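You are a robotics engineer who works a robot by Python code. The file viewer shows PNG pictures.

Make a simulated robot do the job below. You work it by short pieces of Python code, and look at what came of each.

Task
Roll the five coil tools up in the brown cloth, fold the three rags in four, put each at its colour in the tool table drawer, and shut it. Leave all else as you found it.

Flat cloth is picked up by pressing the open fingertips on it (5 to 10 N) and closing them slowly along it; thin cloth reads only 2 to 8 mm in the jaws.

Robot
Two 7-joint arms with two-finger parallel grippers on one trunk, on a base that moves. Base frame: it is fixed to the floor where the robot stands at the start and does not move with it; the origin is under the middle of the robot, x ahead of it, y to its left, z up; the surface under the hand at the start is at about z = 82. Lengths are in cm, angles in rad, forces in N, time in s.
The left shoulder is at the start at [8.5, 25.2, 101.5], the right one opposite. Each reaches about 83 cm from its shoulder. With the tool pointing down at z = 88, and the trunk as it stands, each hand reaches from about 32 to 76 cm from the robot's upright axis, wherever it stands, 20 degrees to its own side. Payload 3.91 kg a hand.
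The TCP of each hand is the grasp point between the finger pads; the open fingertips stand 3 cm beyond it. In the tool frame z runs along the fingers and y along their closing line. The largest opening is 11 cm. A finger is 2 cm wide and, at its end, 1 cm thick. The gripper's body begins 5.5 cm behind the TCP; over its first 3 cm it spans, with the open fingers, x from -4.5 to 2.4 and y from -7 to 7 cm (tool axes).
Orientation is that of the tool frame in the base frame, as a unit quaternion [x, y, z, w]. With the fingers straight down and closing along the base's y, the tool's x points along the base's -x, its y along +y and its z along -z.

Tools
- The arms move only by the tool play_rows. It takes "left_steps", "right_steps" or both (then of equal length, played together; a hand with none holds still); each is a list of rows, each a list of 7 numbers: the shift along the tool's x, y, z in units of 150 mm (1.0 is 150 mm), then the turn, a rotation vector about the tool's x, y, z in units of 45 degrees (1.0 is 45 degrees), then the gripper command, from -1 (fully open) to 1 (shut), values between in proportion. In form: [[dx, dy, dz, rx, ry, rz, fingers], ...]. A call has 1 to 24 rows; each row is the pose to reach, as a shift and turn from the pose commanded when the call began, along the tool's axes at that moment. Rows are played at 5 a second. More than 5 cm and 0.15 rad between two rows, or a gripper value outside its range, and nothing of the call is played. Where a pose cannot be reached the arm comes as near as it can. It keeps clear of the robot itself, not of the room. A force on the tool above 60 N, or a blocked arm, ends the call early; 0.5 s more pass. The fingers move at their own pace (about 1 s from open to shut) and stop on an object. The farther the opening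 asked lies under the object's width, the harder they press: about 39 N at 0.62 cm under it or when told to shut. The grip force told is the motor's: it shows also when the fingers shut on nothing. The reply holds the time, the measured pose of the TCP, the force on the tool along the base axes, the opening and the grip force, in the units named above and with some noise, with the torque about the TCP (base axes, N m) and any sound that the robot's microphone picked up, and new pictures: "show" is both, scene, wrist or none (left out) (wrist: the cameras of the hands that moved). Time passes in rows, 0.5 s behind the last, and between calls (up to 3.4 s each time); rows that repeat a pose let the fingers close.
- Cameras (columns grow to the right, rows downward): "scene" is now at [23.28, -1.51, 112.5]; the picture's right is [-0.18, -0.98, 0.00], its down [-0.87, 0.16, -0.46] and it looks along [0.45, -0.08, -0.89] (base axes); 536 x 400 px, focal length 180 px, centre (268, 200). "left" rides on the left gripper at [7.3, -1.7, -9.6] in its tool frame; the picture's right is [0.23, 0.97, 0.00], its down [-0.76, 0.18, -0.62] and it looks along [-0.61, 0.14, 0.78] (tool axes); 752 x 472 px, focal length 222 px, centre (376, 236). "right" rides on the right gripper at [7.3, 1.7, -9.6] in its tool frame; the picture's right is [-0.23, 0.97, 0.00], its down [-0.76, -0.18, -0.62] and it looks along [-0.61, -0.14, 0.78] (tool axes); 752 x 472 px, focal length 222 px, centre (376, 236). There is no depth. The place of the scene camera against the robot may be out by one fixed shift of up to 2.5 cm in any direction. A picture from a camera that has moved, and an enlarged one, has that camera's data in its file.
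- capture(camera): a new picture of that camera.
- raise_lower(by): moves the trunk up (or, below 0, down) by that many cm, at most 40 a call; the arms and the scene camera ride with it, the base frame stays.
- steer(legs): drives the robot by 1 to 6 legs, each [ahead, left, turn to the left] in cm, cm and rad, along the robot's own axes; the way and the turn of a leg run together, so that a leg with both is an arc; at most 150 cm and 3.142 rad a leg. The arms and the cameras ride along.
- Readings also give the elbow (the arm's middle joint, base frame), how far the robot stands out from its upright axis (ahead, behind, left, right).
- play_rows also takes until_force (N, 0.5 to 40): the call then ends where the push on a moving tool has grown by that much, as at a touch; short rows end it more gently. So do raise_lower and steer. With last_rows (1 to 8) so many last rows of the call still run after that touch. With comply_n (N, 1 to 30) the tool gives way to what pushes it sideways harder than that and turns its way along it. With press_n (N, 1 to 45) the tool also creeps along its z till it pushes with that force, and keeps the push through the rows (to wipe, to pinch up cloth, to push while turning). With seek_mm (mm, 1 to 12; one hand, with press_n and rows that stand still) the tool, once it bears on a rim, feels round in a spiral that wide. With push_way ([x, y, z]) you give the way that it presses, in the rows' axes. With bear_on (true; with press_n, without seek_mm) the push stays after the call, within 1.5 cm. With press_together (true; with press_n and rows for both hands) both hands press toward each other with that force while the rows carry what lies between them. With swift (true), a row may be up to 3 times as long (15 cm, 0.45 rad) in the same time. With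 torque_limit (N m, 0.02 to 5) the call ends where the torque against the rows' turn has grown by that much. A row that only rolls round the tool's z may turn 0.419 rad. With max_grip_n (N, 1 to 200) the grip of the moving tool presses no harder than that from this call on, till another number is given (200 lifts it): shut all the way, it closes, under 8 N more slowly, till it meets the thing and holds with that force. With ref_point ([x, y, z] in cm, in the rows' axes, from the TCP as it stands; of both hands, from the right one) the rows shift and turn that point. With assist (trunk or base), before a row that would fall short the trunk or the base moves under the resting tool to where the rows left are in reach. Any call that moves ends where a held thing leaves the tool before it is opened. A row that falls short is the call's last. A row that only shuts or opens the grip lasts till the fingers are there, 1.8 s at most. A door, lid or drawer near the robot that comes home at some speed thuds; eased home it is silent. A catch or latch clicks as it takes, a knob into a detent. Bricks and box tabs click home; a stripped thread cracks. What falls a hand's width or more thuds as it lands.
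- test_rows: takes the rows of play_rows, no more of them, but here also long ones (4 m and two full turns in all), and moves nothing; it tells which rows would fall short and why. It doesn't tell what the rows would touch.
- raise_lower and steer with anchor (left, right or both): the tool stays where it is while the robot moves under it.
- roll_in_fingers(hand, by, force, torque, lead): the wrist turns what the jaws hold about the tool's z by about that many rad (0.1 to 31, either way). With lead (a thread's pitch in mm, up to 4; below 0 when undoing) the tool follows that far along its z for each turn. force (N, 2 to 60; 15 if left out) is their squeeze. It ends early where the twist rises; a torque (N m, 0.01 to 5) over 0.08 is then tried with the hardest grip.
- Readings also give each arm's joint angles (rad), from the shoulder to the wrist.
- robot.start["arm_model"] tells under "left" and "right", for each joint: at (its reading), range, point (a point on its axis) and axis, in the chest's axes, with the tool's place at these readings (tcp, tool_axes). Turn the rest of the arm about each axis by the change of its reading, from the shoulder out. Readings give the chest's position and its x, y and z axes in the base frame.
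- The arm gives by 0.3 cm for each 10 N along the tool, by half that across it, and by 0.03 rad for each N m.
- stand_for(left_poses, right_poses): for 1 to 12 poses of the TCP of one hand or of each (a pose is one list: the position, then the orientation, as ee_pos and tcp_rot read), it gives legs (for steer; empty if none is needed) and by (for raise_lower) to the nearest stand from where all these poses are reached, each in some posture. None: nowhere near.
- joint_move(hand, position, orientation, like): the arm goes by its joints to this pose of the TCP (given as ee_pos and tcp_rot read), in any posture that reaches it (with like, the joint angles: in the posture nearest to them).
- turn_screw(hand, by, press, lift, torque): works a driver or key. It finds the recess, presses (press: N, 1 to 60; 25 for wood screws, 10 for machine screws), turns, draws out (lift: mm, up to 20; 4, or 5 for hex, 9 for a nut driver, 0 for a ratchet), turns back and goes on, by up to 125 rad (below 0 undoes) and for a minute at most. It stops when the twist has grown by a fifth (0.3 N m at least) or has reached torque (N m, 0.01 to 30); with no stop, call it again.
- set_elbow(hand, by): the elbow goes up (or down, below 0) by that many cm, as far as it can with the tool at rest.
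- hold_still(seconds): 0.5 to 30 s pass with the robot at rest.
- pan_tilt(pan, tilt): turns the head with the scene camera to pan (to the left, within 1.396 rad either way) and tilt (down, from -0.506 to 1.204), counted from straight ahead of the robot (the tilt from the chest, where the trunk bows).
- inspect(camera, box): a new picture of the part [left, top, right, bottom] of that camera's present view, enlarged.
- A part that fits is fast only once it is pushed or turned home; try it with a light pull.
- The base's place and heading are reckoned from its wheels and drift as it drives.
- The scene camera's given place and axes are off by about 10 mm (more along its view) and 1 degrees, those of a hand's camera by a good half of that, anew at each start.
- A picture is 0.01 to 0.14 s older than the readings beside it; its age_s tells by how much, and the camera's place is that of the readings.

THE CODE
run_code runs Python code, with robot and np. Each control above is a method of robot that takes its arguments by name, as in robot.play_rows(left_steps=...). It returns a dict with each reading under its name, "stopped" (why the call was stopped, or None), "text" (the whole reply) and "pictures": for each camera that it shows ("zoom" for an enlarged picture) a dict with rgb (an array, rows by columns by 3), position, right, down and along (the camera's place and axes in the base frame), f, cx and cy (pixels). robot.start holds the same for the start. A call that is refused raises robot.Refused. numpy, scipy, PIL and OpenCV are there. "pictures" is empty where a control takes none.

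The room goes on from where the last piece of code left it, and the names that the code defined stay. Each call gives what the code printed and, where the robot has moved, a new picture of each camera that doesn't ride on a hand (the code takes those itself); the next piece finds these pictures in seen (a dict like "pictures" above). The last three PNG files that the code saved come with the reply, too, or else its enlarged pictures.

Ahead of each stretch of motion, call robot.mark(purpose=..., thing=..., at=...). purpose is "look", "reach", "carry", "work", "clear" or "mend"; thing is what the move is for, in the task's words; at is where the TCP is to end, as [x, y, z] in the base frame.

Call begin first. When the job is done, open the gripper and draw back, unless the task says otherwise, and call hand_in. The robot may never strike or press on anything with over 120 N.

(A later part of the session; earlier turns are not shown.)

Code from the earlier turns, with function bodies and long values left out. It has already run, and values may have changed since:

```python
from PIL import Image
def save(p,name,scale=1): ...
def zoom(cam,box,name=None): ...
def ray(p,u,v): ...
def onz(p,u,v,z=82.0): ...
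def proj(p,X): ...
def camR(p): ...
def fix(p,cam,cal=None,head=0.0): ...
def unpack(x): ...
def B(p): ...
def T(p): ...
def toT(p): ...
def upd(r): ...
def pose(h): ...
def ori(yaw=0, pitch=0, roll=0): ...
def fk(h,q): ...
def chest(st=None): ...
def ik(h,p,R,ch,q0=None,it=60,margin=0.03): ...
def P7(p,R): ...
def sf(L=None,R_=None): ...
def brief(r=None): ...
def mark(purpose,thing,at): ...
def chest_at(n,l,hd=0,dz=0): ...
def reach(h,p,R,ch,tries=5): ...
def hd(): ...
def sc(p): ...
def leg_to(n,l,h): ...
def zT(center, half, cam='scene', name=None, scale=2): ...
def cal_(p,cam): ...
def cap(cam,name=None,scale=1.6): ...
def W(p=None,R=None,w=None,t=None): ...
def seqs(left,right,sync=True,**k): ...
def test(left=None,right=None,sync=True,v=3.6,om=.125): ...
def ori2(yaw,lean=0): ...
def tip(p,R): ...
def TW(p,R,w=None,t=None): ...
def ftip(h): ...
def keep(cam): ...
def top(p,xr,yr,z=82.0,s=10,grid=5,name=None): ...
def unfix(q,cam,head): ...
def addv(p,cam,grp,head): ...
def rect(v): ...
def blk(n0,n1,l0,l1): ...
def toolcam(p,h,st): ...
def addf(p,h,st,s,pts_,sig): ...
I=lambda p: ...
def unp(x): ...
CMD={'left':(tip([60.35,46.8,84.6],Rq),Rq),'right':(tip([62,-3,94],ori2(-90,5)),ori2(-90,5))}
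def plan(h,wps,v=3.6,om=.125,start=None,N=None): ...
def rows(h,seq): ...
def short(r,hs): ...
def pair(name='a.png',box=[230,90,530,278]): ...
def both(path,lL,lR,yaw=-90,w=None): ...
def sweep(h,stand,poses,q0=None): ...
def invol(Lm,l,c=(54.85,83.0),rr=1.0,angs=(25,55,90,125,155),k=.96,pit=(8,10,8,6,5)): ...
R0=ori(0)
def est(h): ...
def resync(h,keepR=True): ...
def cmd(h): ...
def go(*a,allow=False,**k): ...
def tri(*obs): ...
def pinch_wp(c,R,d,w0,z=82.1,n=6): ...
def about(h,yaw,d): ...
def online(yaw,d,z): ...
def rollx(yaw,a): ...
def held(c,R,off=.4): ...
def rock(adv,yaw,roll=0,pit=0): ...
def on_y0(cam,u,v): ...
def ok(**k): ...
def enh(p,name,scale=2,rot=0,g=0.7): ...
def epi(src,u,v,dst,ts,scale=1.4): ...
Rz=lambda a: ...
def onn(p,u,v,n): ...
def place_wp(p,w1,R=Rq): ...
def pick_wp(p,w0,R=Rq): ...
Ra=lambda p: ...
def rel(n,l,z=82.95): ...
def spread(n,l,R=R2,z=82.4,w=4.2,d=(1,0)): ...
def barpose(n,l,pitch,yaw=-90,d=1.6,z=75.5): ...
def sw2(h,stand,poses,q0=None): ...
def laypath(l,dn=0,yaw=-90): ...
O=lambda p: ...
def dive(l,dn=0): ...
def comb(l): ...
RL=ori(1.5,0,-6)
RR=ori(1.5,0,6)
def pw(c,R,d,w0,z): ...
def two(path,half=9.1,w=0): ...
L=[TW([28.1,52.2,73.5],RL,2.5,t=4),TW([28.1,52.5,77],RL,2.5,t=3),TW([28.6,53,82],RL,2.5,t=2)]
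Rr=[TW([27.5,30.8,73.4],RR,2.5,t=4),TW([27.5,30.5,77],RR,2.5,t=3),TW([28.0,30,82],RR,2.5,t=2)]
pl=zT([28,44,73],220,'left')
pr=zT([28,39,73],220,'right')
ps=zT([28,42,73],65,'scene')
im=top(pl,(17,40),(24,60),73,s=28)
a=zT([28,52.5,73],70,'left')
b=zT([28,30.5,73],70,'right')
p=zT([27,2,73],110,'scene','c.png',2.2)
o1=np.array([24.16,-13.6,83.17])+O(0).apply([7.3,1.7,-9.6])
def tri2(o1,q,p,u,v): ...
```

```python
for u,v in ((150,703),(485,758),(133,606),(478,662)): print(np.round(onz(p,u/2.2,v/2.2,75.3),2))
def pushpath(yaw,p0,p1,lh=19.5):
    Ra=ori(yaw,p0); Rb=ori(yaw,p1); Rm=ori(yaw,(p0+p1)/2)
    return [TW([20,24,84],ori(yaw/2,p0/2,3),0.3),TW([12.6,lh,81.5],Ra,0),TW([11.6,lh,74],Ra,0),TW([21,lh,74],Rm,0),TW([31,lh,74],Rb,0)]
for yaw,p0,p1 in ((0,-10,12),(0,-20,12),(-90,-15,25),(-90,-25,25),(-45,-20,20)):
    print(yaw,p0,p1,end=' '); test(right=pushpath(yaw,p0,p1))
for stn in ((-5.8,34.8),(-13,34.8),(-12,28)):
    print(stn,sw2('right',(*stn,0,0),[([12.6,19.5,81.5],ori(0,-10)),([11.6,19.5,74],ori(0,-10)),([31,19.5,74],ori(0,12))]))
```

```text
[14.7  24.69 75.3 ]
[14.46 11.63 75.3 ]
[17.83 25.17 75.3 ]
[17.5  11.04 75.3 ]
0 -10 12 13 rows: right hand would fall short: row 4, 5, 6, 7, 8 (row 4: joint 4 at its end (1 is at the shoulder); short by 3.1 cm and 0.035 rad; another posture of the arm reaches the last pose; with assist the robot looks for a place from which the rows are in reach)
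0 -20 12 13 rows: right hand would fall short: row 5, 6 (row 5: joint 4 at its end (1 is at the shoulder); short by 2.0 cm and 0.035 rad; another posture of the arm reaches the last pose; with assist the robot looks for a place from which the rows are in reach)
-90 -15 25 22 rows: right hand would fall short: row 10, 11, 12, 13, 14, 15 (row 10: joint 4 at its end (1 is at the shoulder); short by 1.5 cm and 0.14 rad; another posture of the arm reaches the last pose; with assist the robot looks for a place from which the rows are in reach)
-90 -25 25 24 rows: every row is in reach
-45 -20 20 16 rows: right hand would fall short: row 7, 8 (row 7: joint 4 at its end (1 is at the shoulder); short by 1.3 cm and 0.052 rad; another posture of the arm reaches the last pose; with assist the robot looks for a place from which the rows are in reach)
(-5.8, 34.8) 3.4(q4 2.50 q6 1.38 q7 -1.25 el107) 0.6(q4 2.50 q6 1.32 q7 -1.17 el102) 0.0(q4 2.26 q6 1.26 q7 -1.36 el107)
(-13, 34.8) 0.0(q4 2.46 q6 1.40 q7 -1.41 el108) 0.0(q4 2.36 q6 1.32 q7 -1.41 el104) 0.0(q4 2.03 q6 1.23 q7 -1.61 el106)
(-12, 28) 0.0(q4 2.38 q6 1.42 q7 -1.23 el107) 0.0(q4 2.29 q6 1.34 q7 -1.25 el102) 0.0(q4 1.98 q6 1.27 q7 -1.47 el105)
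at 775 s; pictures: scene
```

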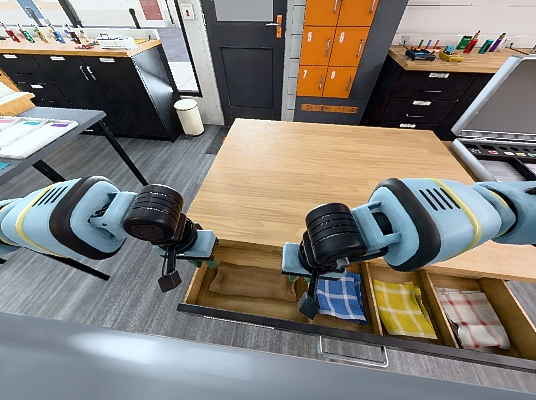

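```python
mark('reach','tool table drawer',[11.8,18.5,77])
r=upd(robot.steer(legs=[leg_to(-13.5,27,0)])); CMD.clear(); print(ftip('right'),ftip('left'),r.get('stopped'))
Ra=ori(0,-6)
Rr=[TW([13.5,19.5,81.6],Ra,0.3),TW([11.9,18.5,79],Ra,0),TW([11.7,18.5,74.0],Ra,0)]
L=[TW([25,53,90],R0,5)]
test(left=L,right=Rr,sync=False)
r=go(left=L,right=Rr,sync=False,v=3.0)
pr=zT([14.4,18,75.3],200,'right','a.png',1.3)
ps=zT([22,18,75],130,'scene','b.png',2)
```

```text
[20.51 22.13 81.88] [21.35 45.28 81.51] None
5 rows: every row is in reach
l tip [24.83 52.61 90.32] z [ 0.  0. -1.] w 5.02 g 0.1 F [-0.3  1.  -0.1] q [ 1.75  1.09 -1.28  2.31  1.49 -1.68  1.2 ] el [ 11.  80. 109.]
r tip [11.69 18.59 73.95] z [-0.11  0.   -0.99] w 0.01 g 30.2 F [-0.6 -0.6 -0.3] q [ 1.74  0.44 -1.95  2.28 -2.02  1.34 -1.22] el [ 22. -11. 103.]
  t 778.8 rows 6 {'left': array([-0.18, -0.39,  0.32]), 'right': array([-0.  ,  0.08, -0.05])}
at 779 s; pictures: scene, a.png, b.png
```

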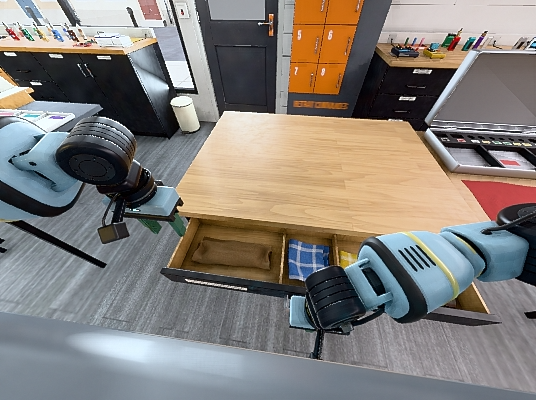

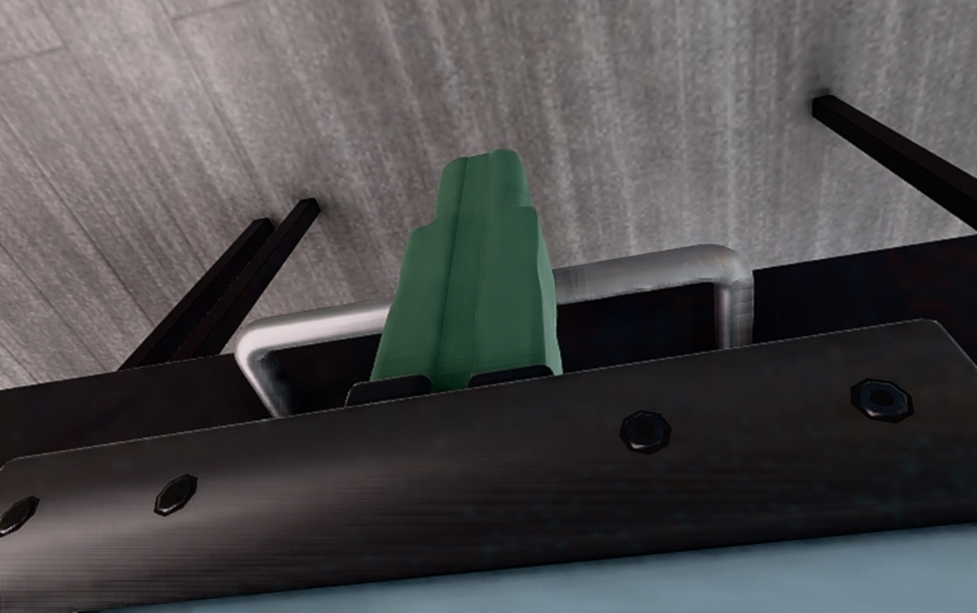

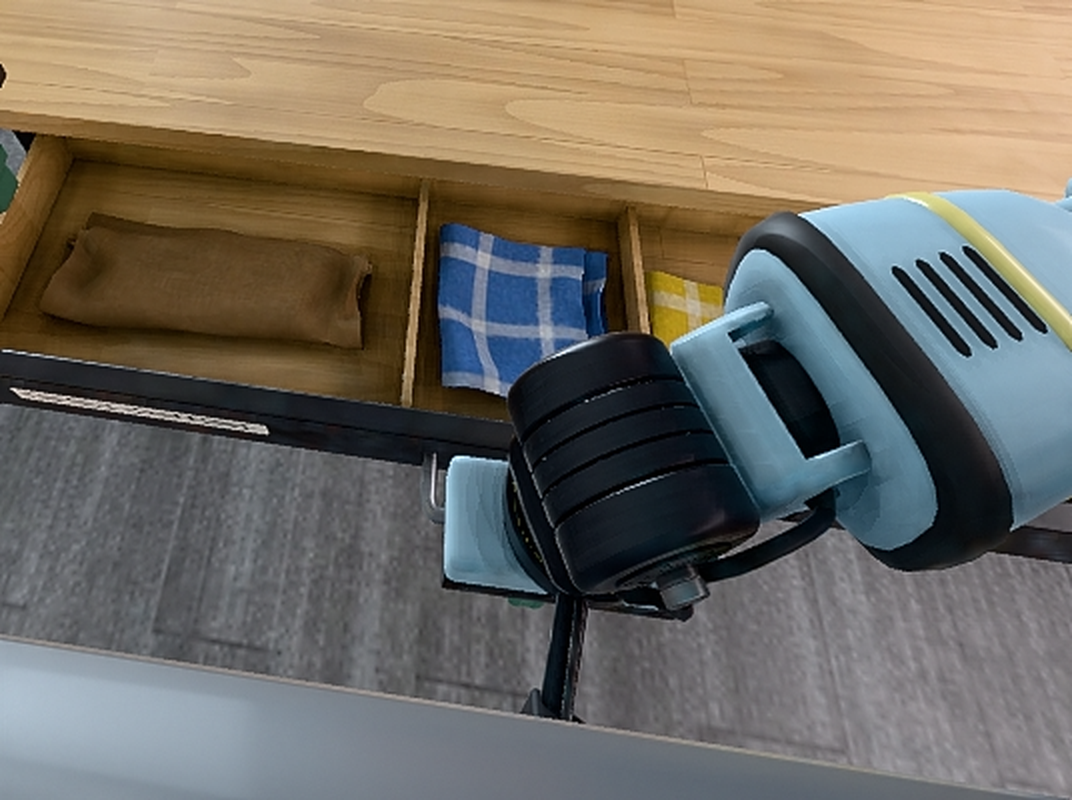

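```python
mark('work','tool table drawer',[30.5,18.1,77])
Rr=[TW([26,18.25,73.9],ori(0,13),0),TW([32.6,18.1,73.9],ori(0,14),0)]
r=go(right=Rr,until_force=13,v=2.2)
pr=zT([33,18,75.3],260,'right','a.png',1.3)
ps=zT([36,18,77],230,'scene','b.png',2.2)
pl=zT([36,52,78],120,'left'); enh(pl,'c.png',1.3)
```

```text
STOPPED: stopped in row 10 (right hand): the force on the tool changed by as much as was asked; the commanded pose now lies on the row's line, as far along as the tool got
r tip [31.05 18.12 73.81] z [ 0.23  0.   -0.97] w 0.01 g 30.3 F [-3.8  0.2 -0.6] q [ 1.85  0.45 -1.94  1.94 -2.16  1.23 -1.48] el [ 23. -11. 107.]
  > heard: thud
  t 787.3 rows 10 {'right': array([-1.52,  0.01, -0.08])}
at 787 s; pictures: scene, a.png, b.png, c.png
```

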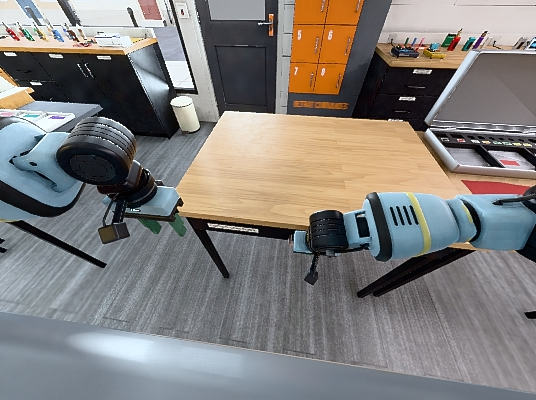

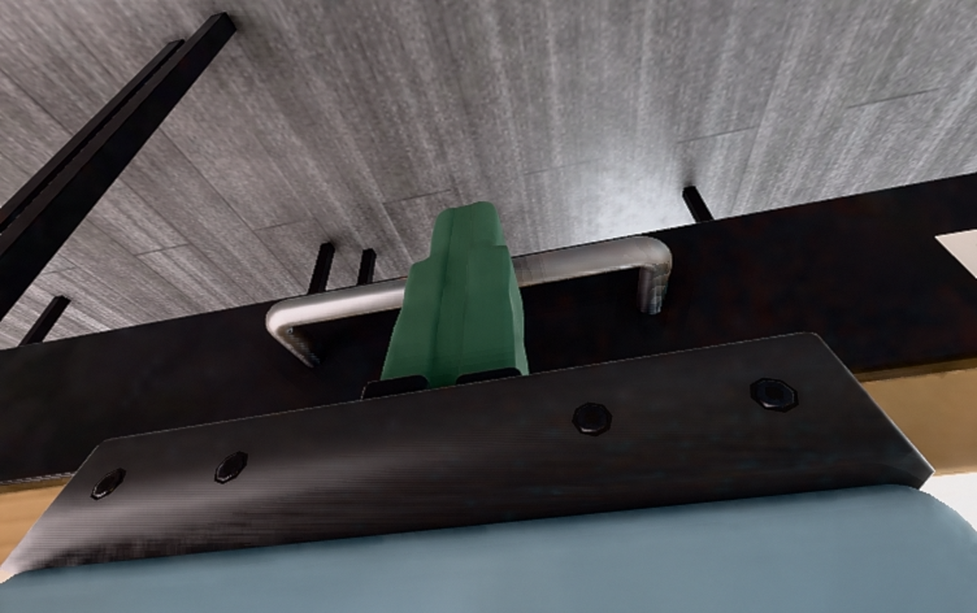

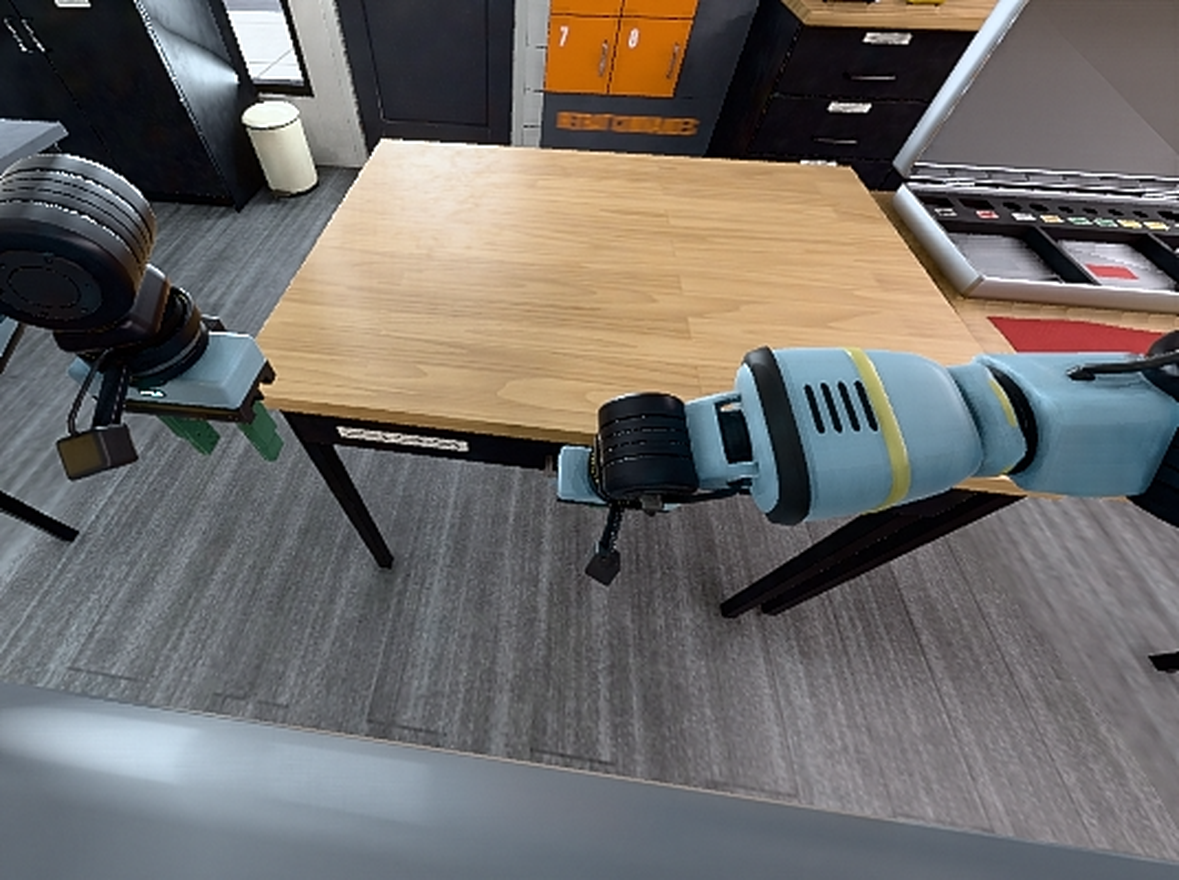

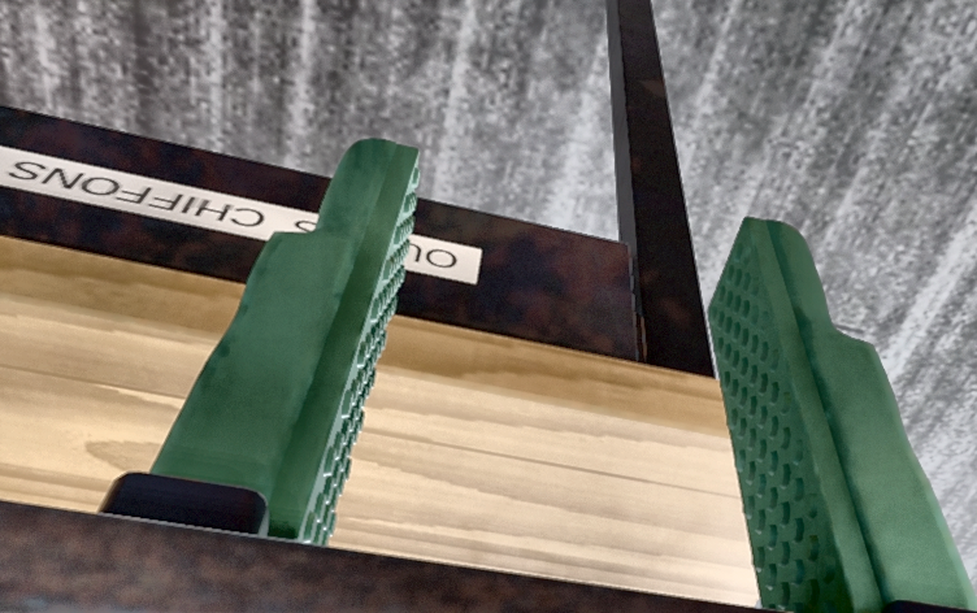

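```python
mark('clear','tool table drawer',[23,2,91])
Rr=[TW([27,17.5,74.8],ori(0,11),0.5,t=2),TW([24.5,12,81],ori(0,5),5),TW([23,2,88],R0,11)]
L=[TW([24,54,90.3],R0,11,t=5)]
test(left=L,right=Rr,sync=False)
r=go(left=L,right=Rr,sync=False)
ps=zT([34,17.5,76],60,'scene','a.png',2)
p=cap('scene','b.png',2)
pr=cap('right','c.png',1.3)
```

```text
8 rows: every row is in reach
l tip [23.86 53.55 90.68] z [ 0. -0. -1.] w 11.0 g 0.1 F [ 0.9  0.4 -0.9] q [ 1.74  1.14 -1.27  2.34  1.5  -1.68  1.19] el [ 10.  81. 110.]
r tip [22.85  1.93 88.21] z [ 0.01  0.01 -1.  ] w 10.99 g 0.0 F [ 0.2 -0.3  0. ] q [ 2.16  1.08 -1.83  2.37 -1.65  1.41 -1.86] el [ 11. -26. 115.]
  t 789.4 rows 8 {'left': array([-0.16, -0.45,  0.38]), 'right': array([-0.18, -0.09,  0.21])}
at 789 s; pictures: scene, a.png, b.png, c.png
```

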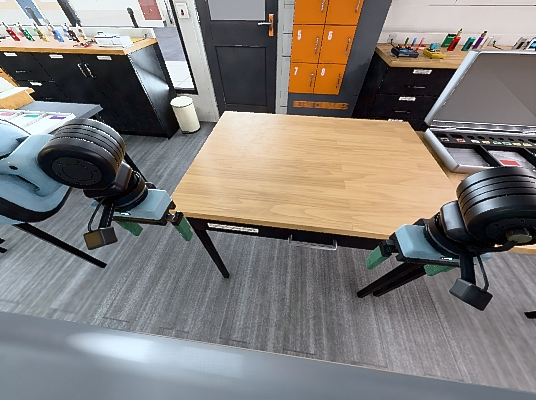

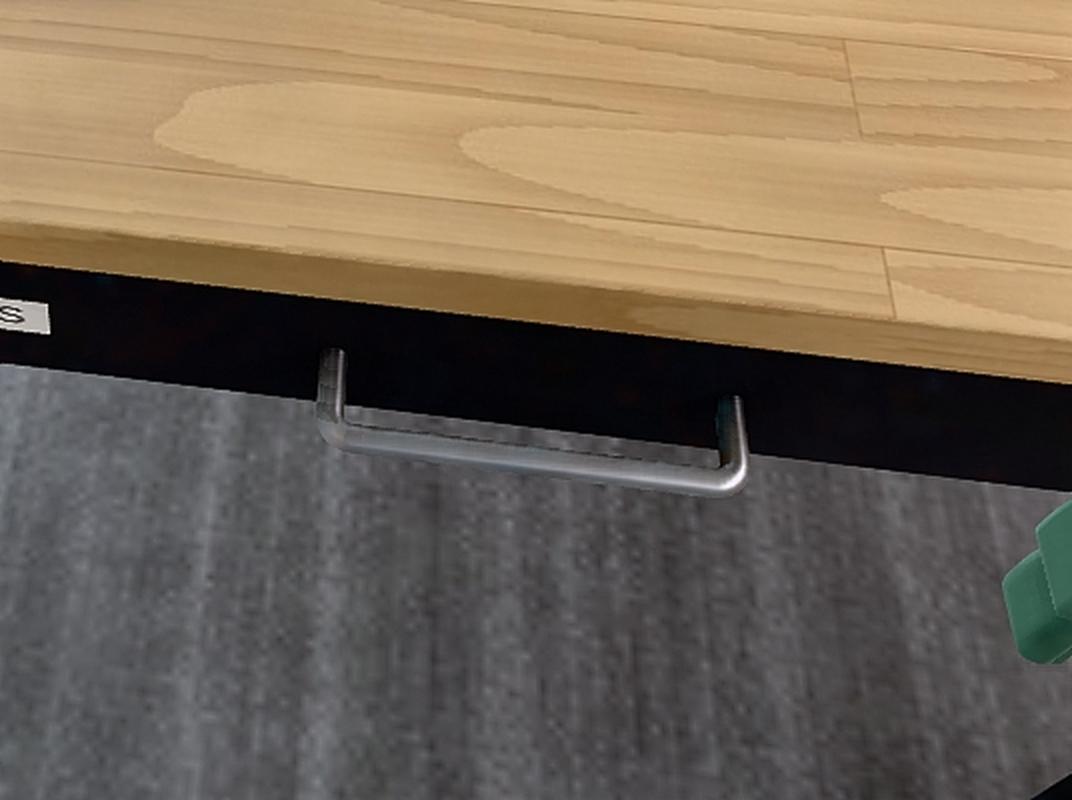

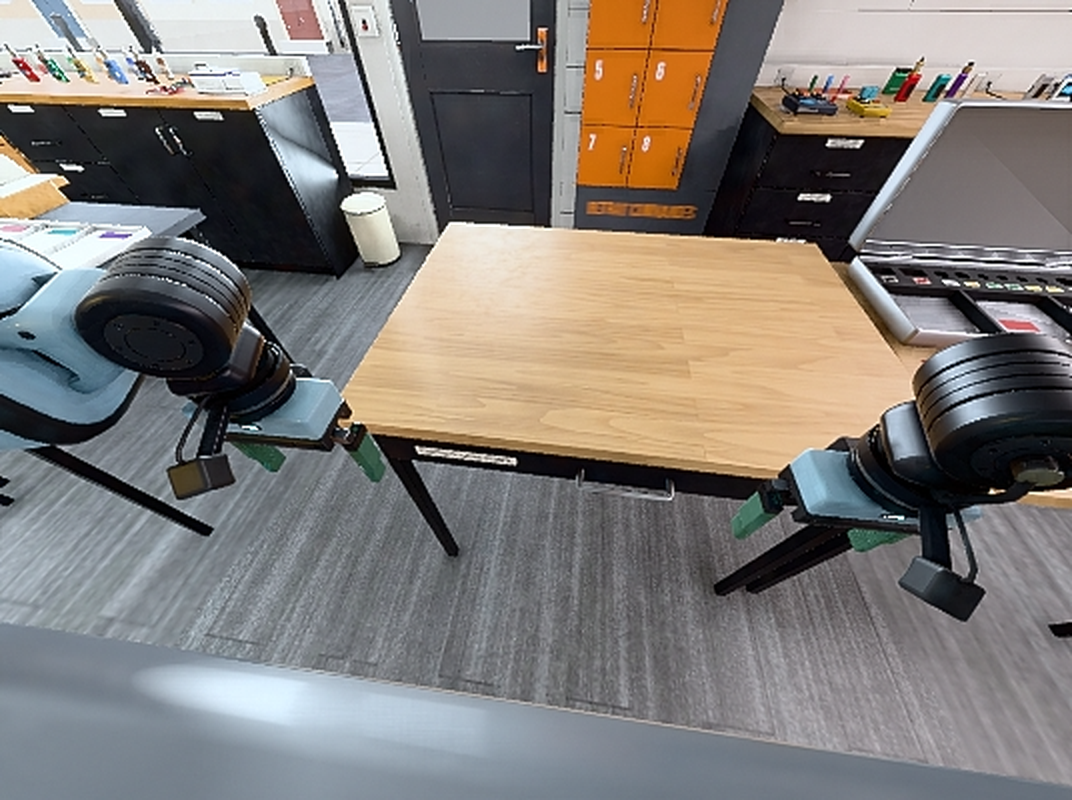

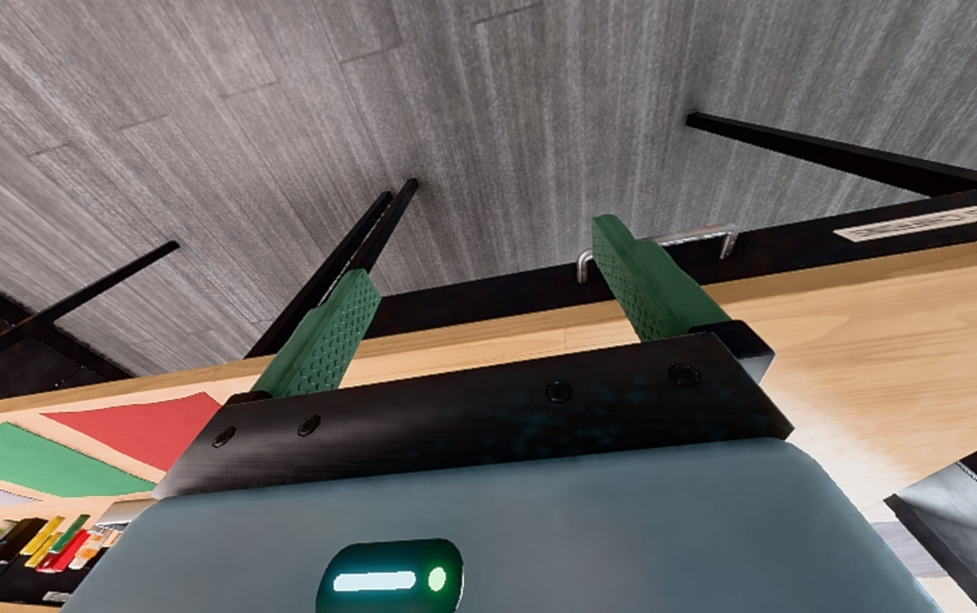

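```python
for u,v in ((333,351),(733,398),(333,435),(735,482)): print(np.round(onz(ps,u/2,v/2,75.3),2))
for u,v in ((300,252),(750,303)): print('edge',np.round(onz(ps,u/2,v/2,82),2))
```

```text
[35.65 24.46 75.3 ]
[35.24 10.32 75.3 ]
[32.37 24.37 75.3 ]
[32.05 10.65 75.3 ]
edge [35.5  26.15 82.  ]
edge [35.07 11.67 82.  ]
at 789 s; pictures: none, as the robot has not moved
```

Request:
hand_in()

```text
Handed in.
```

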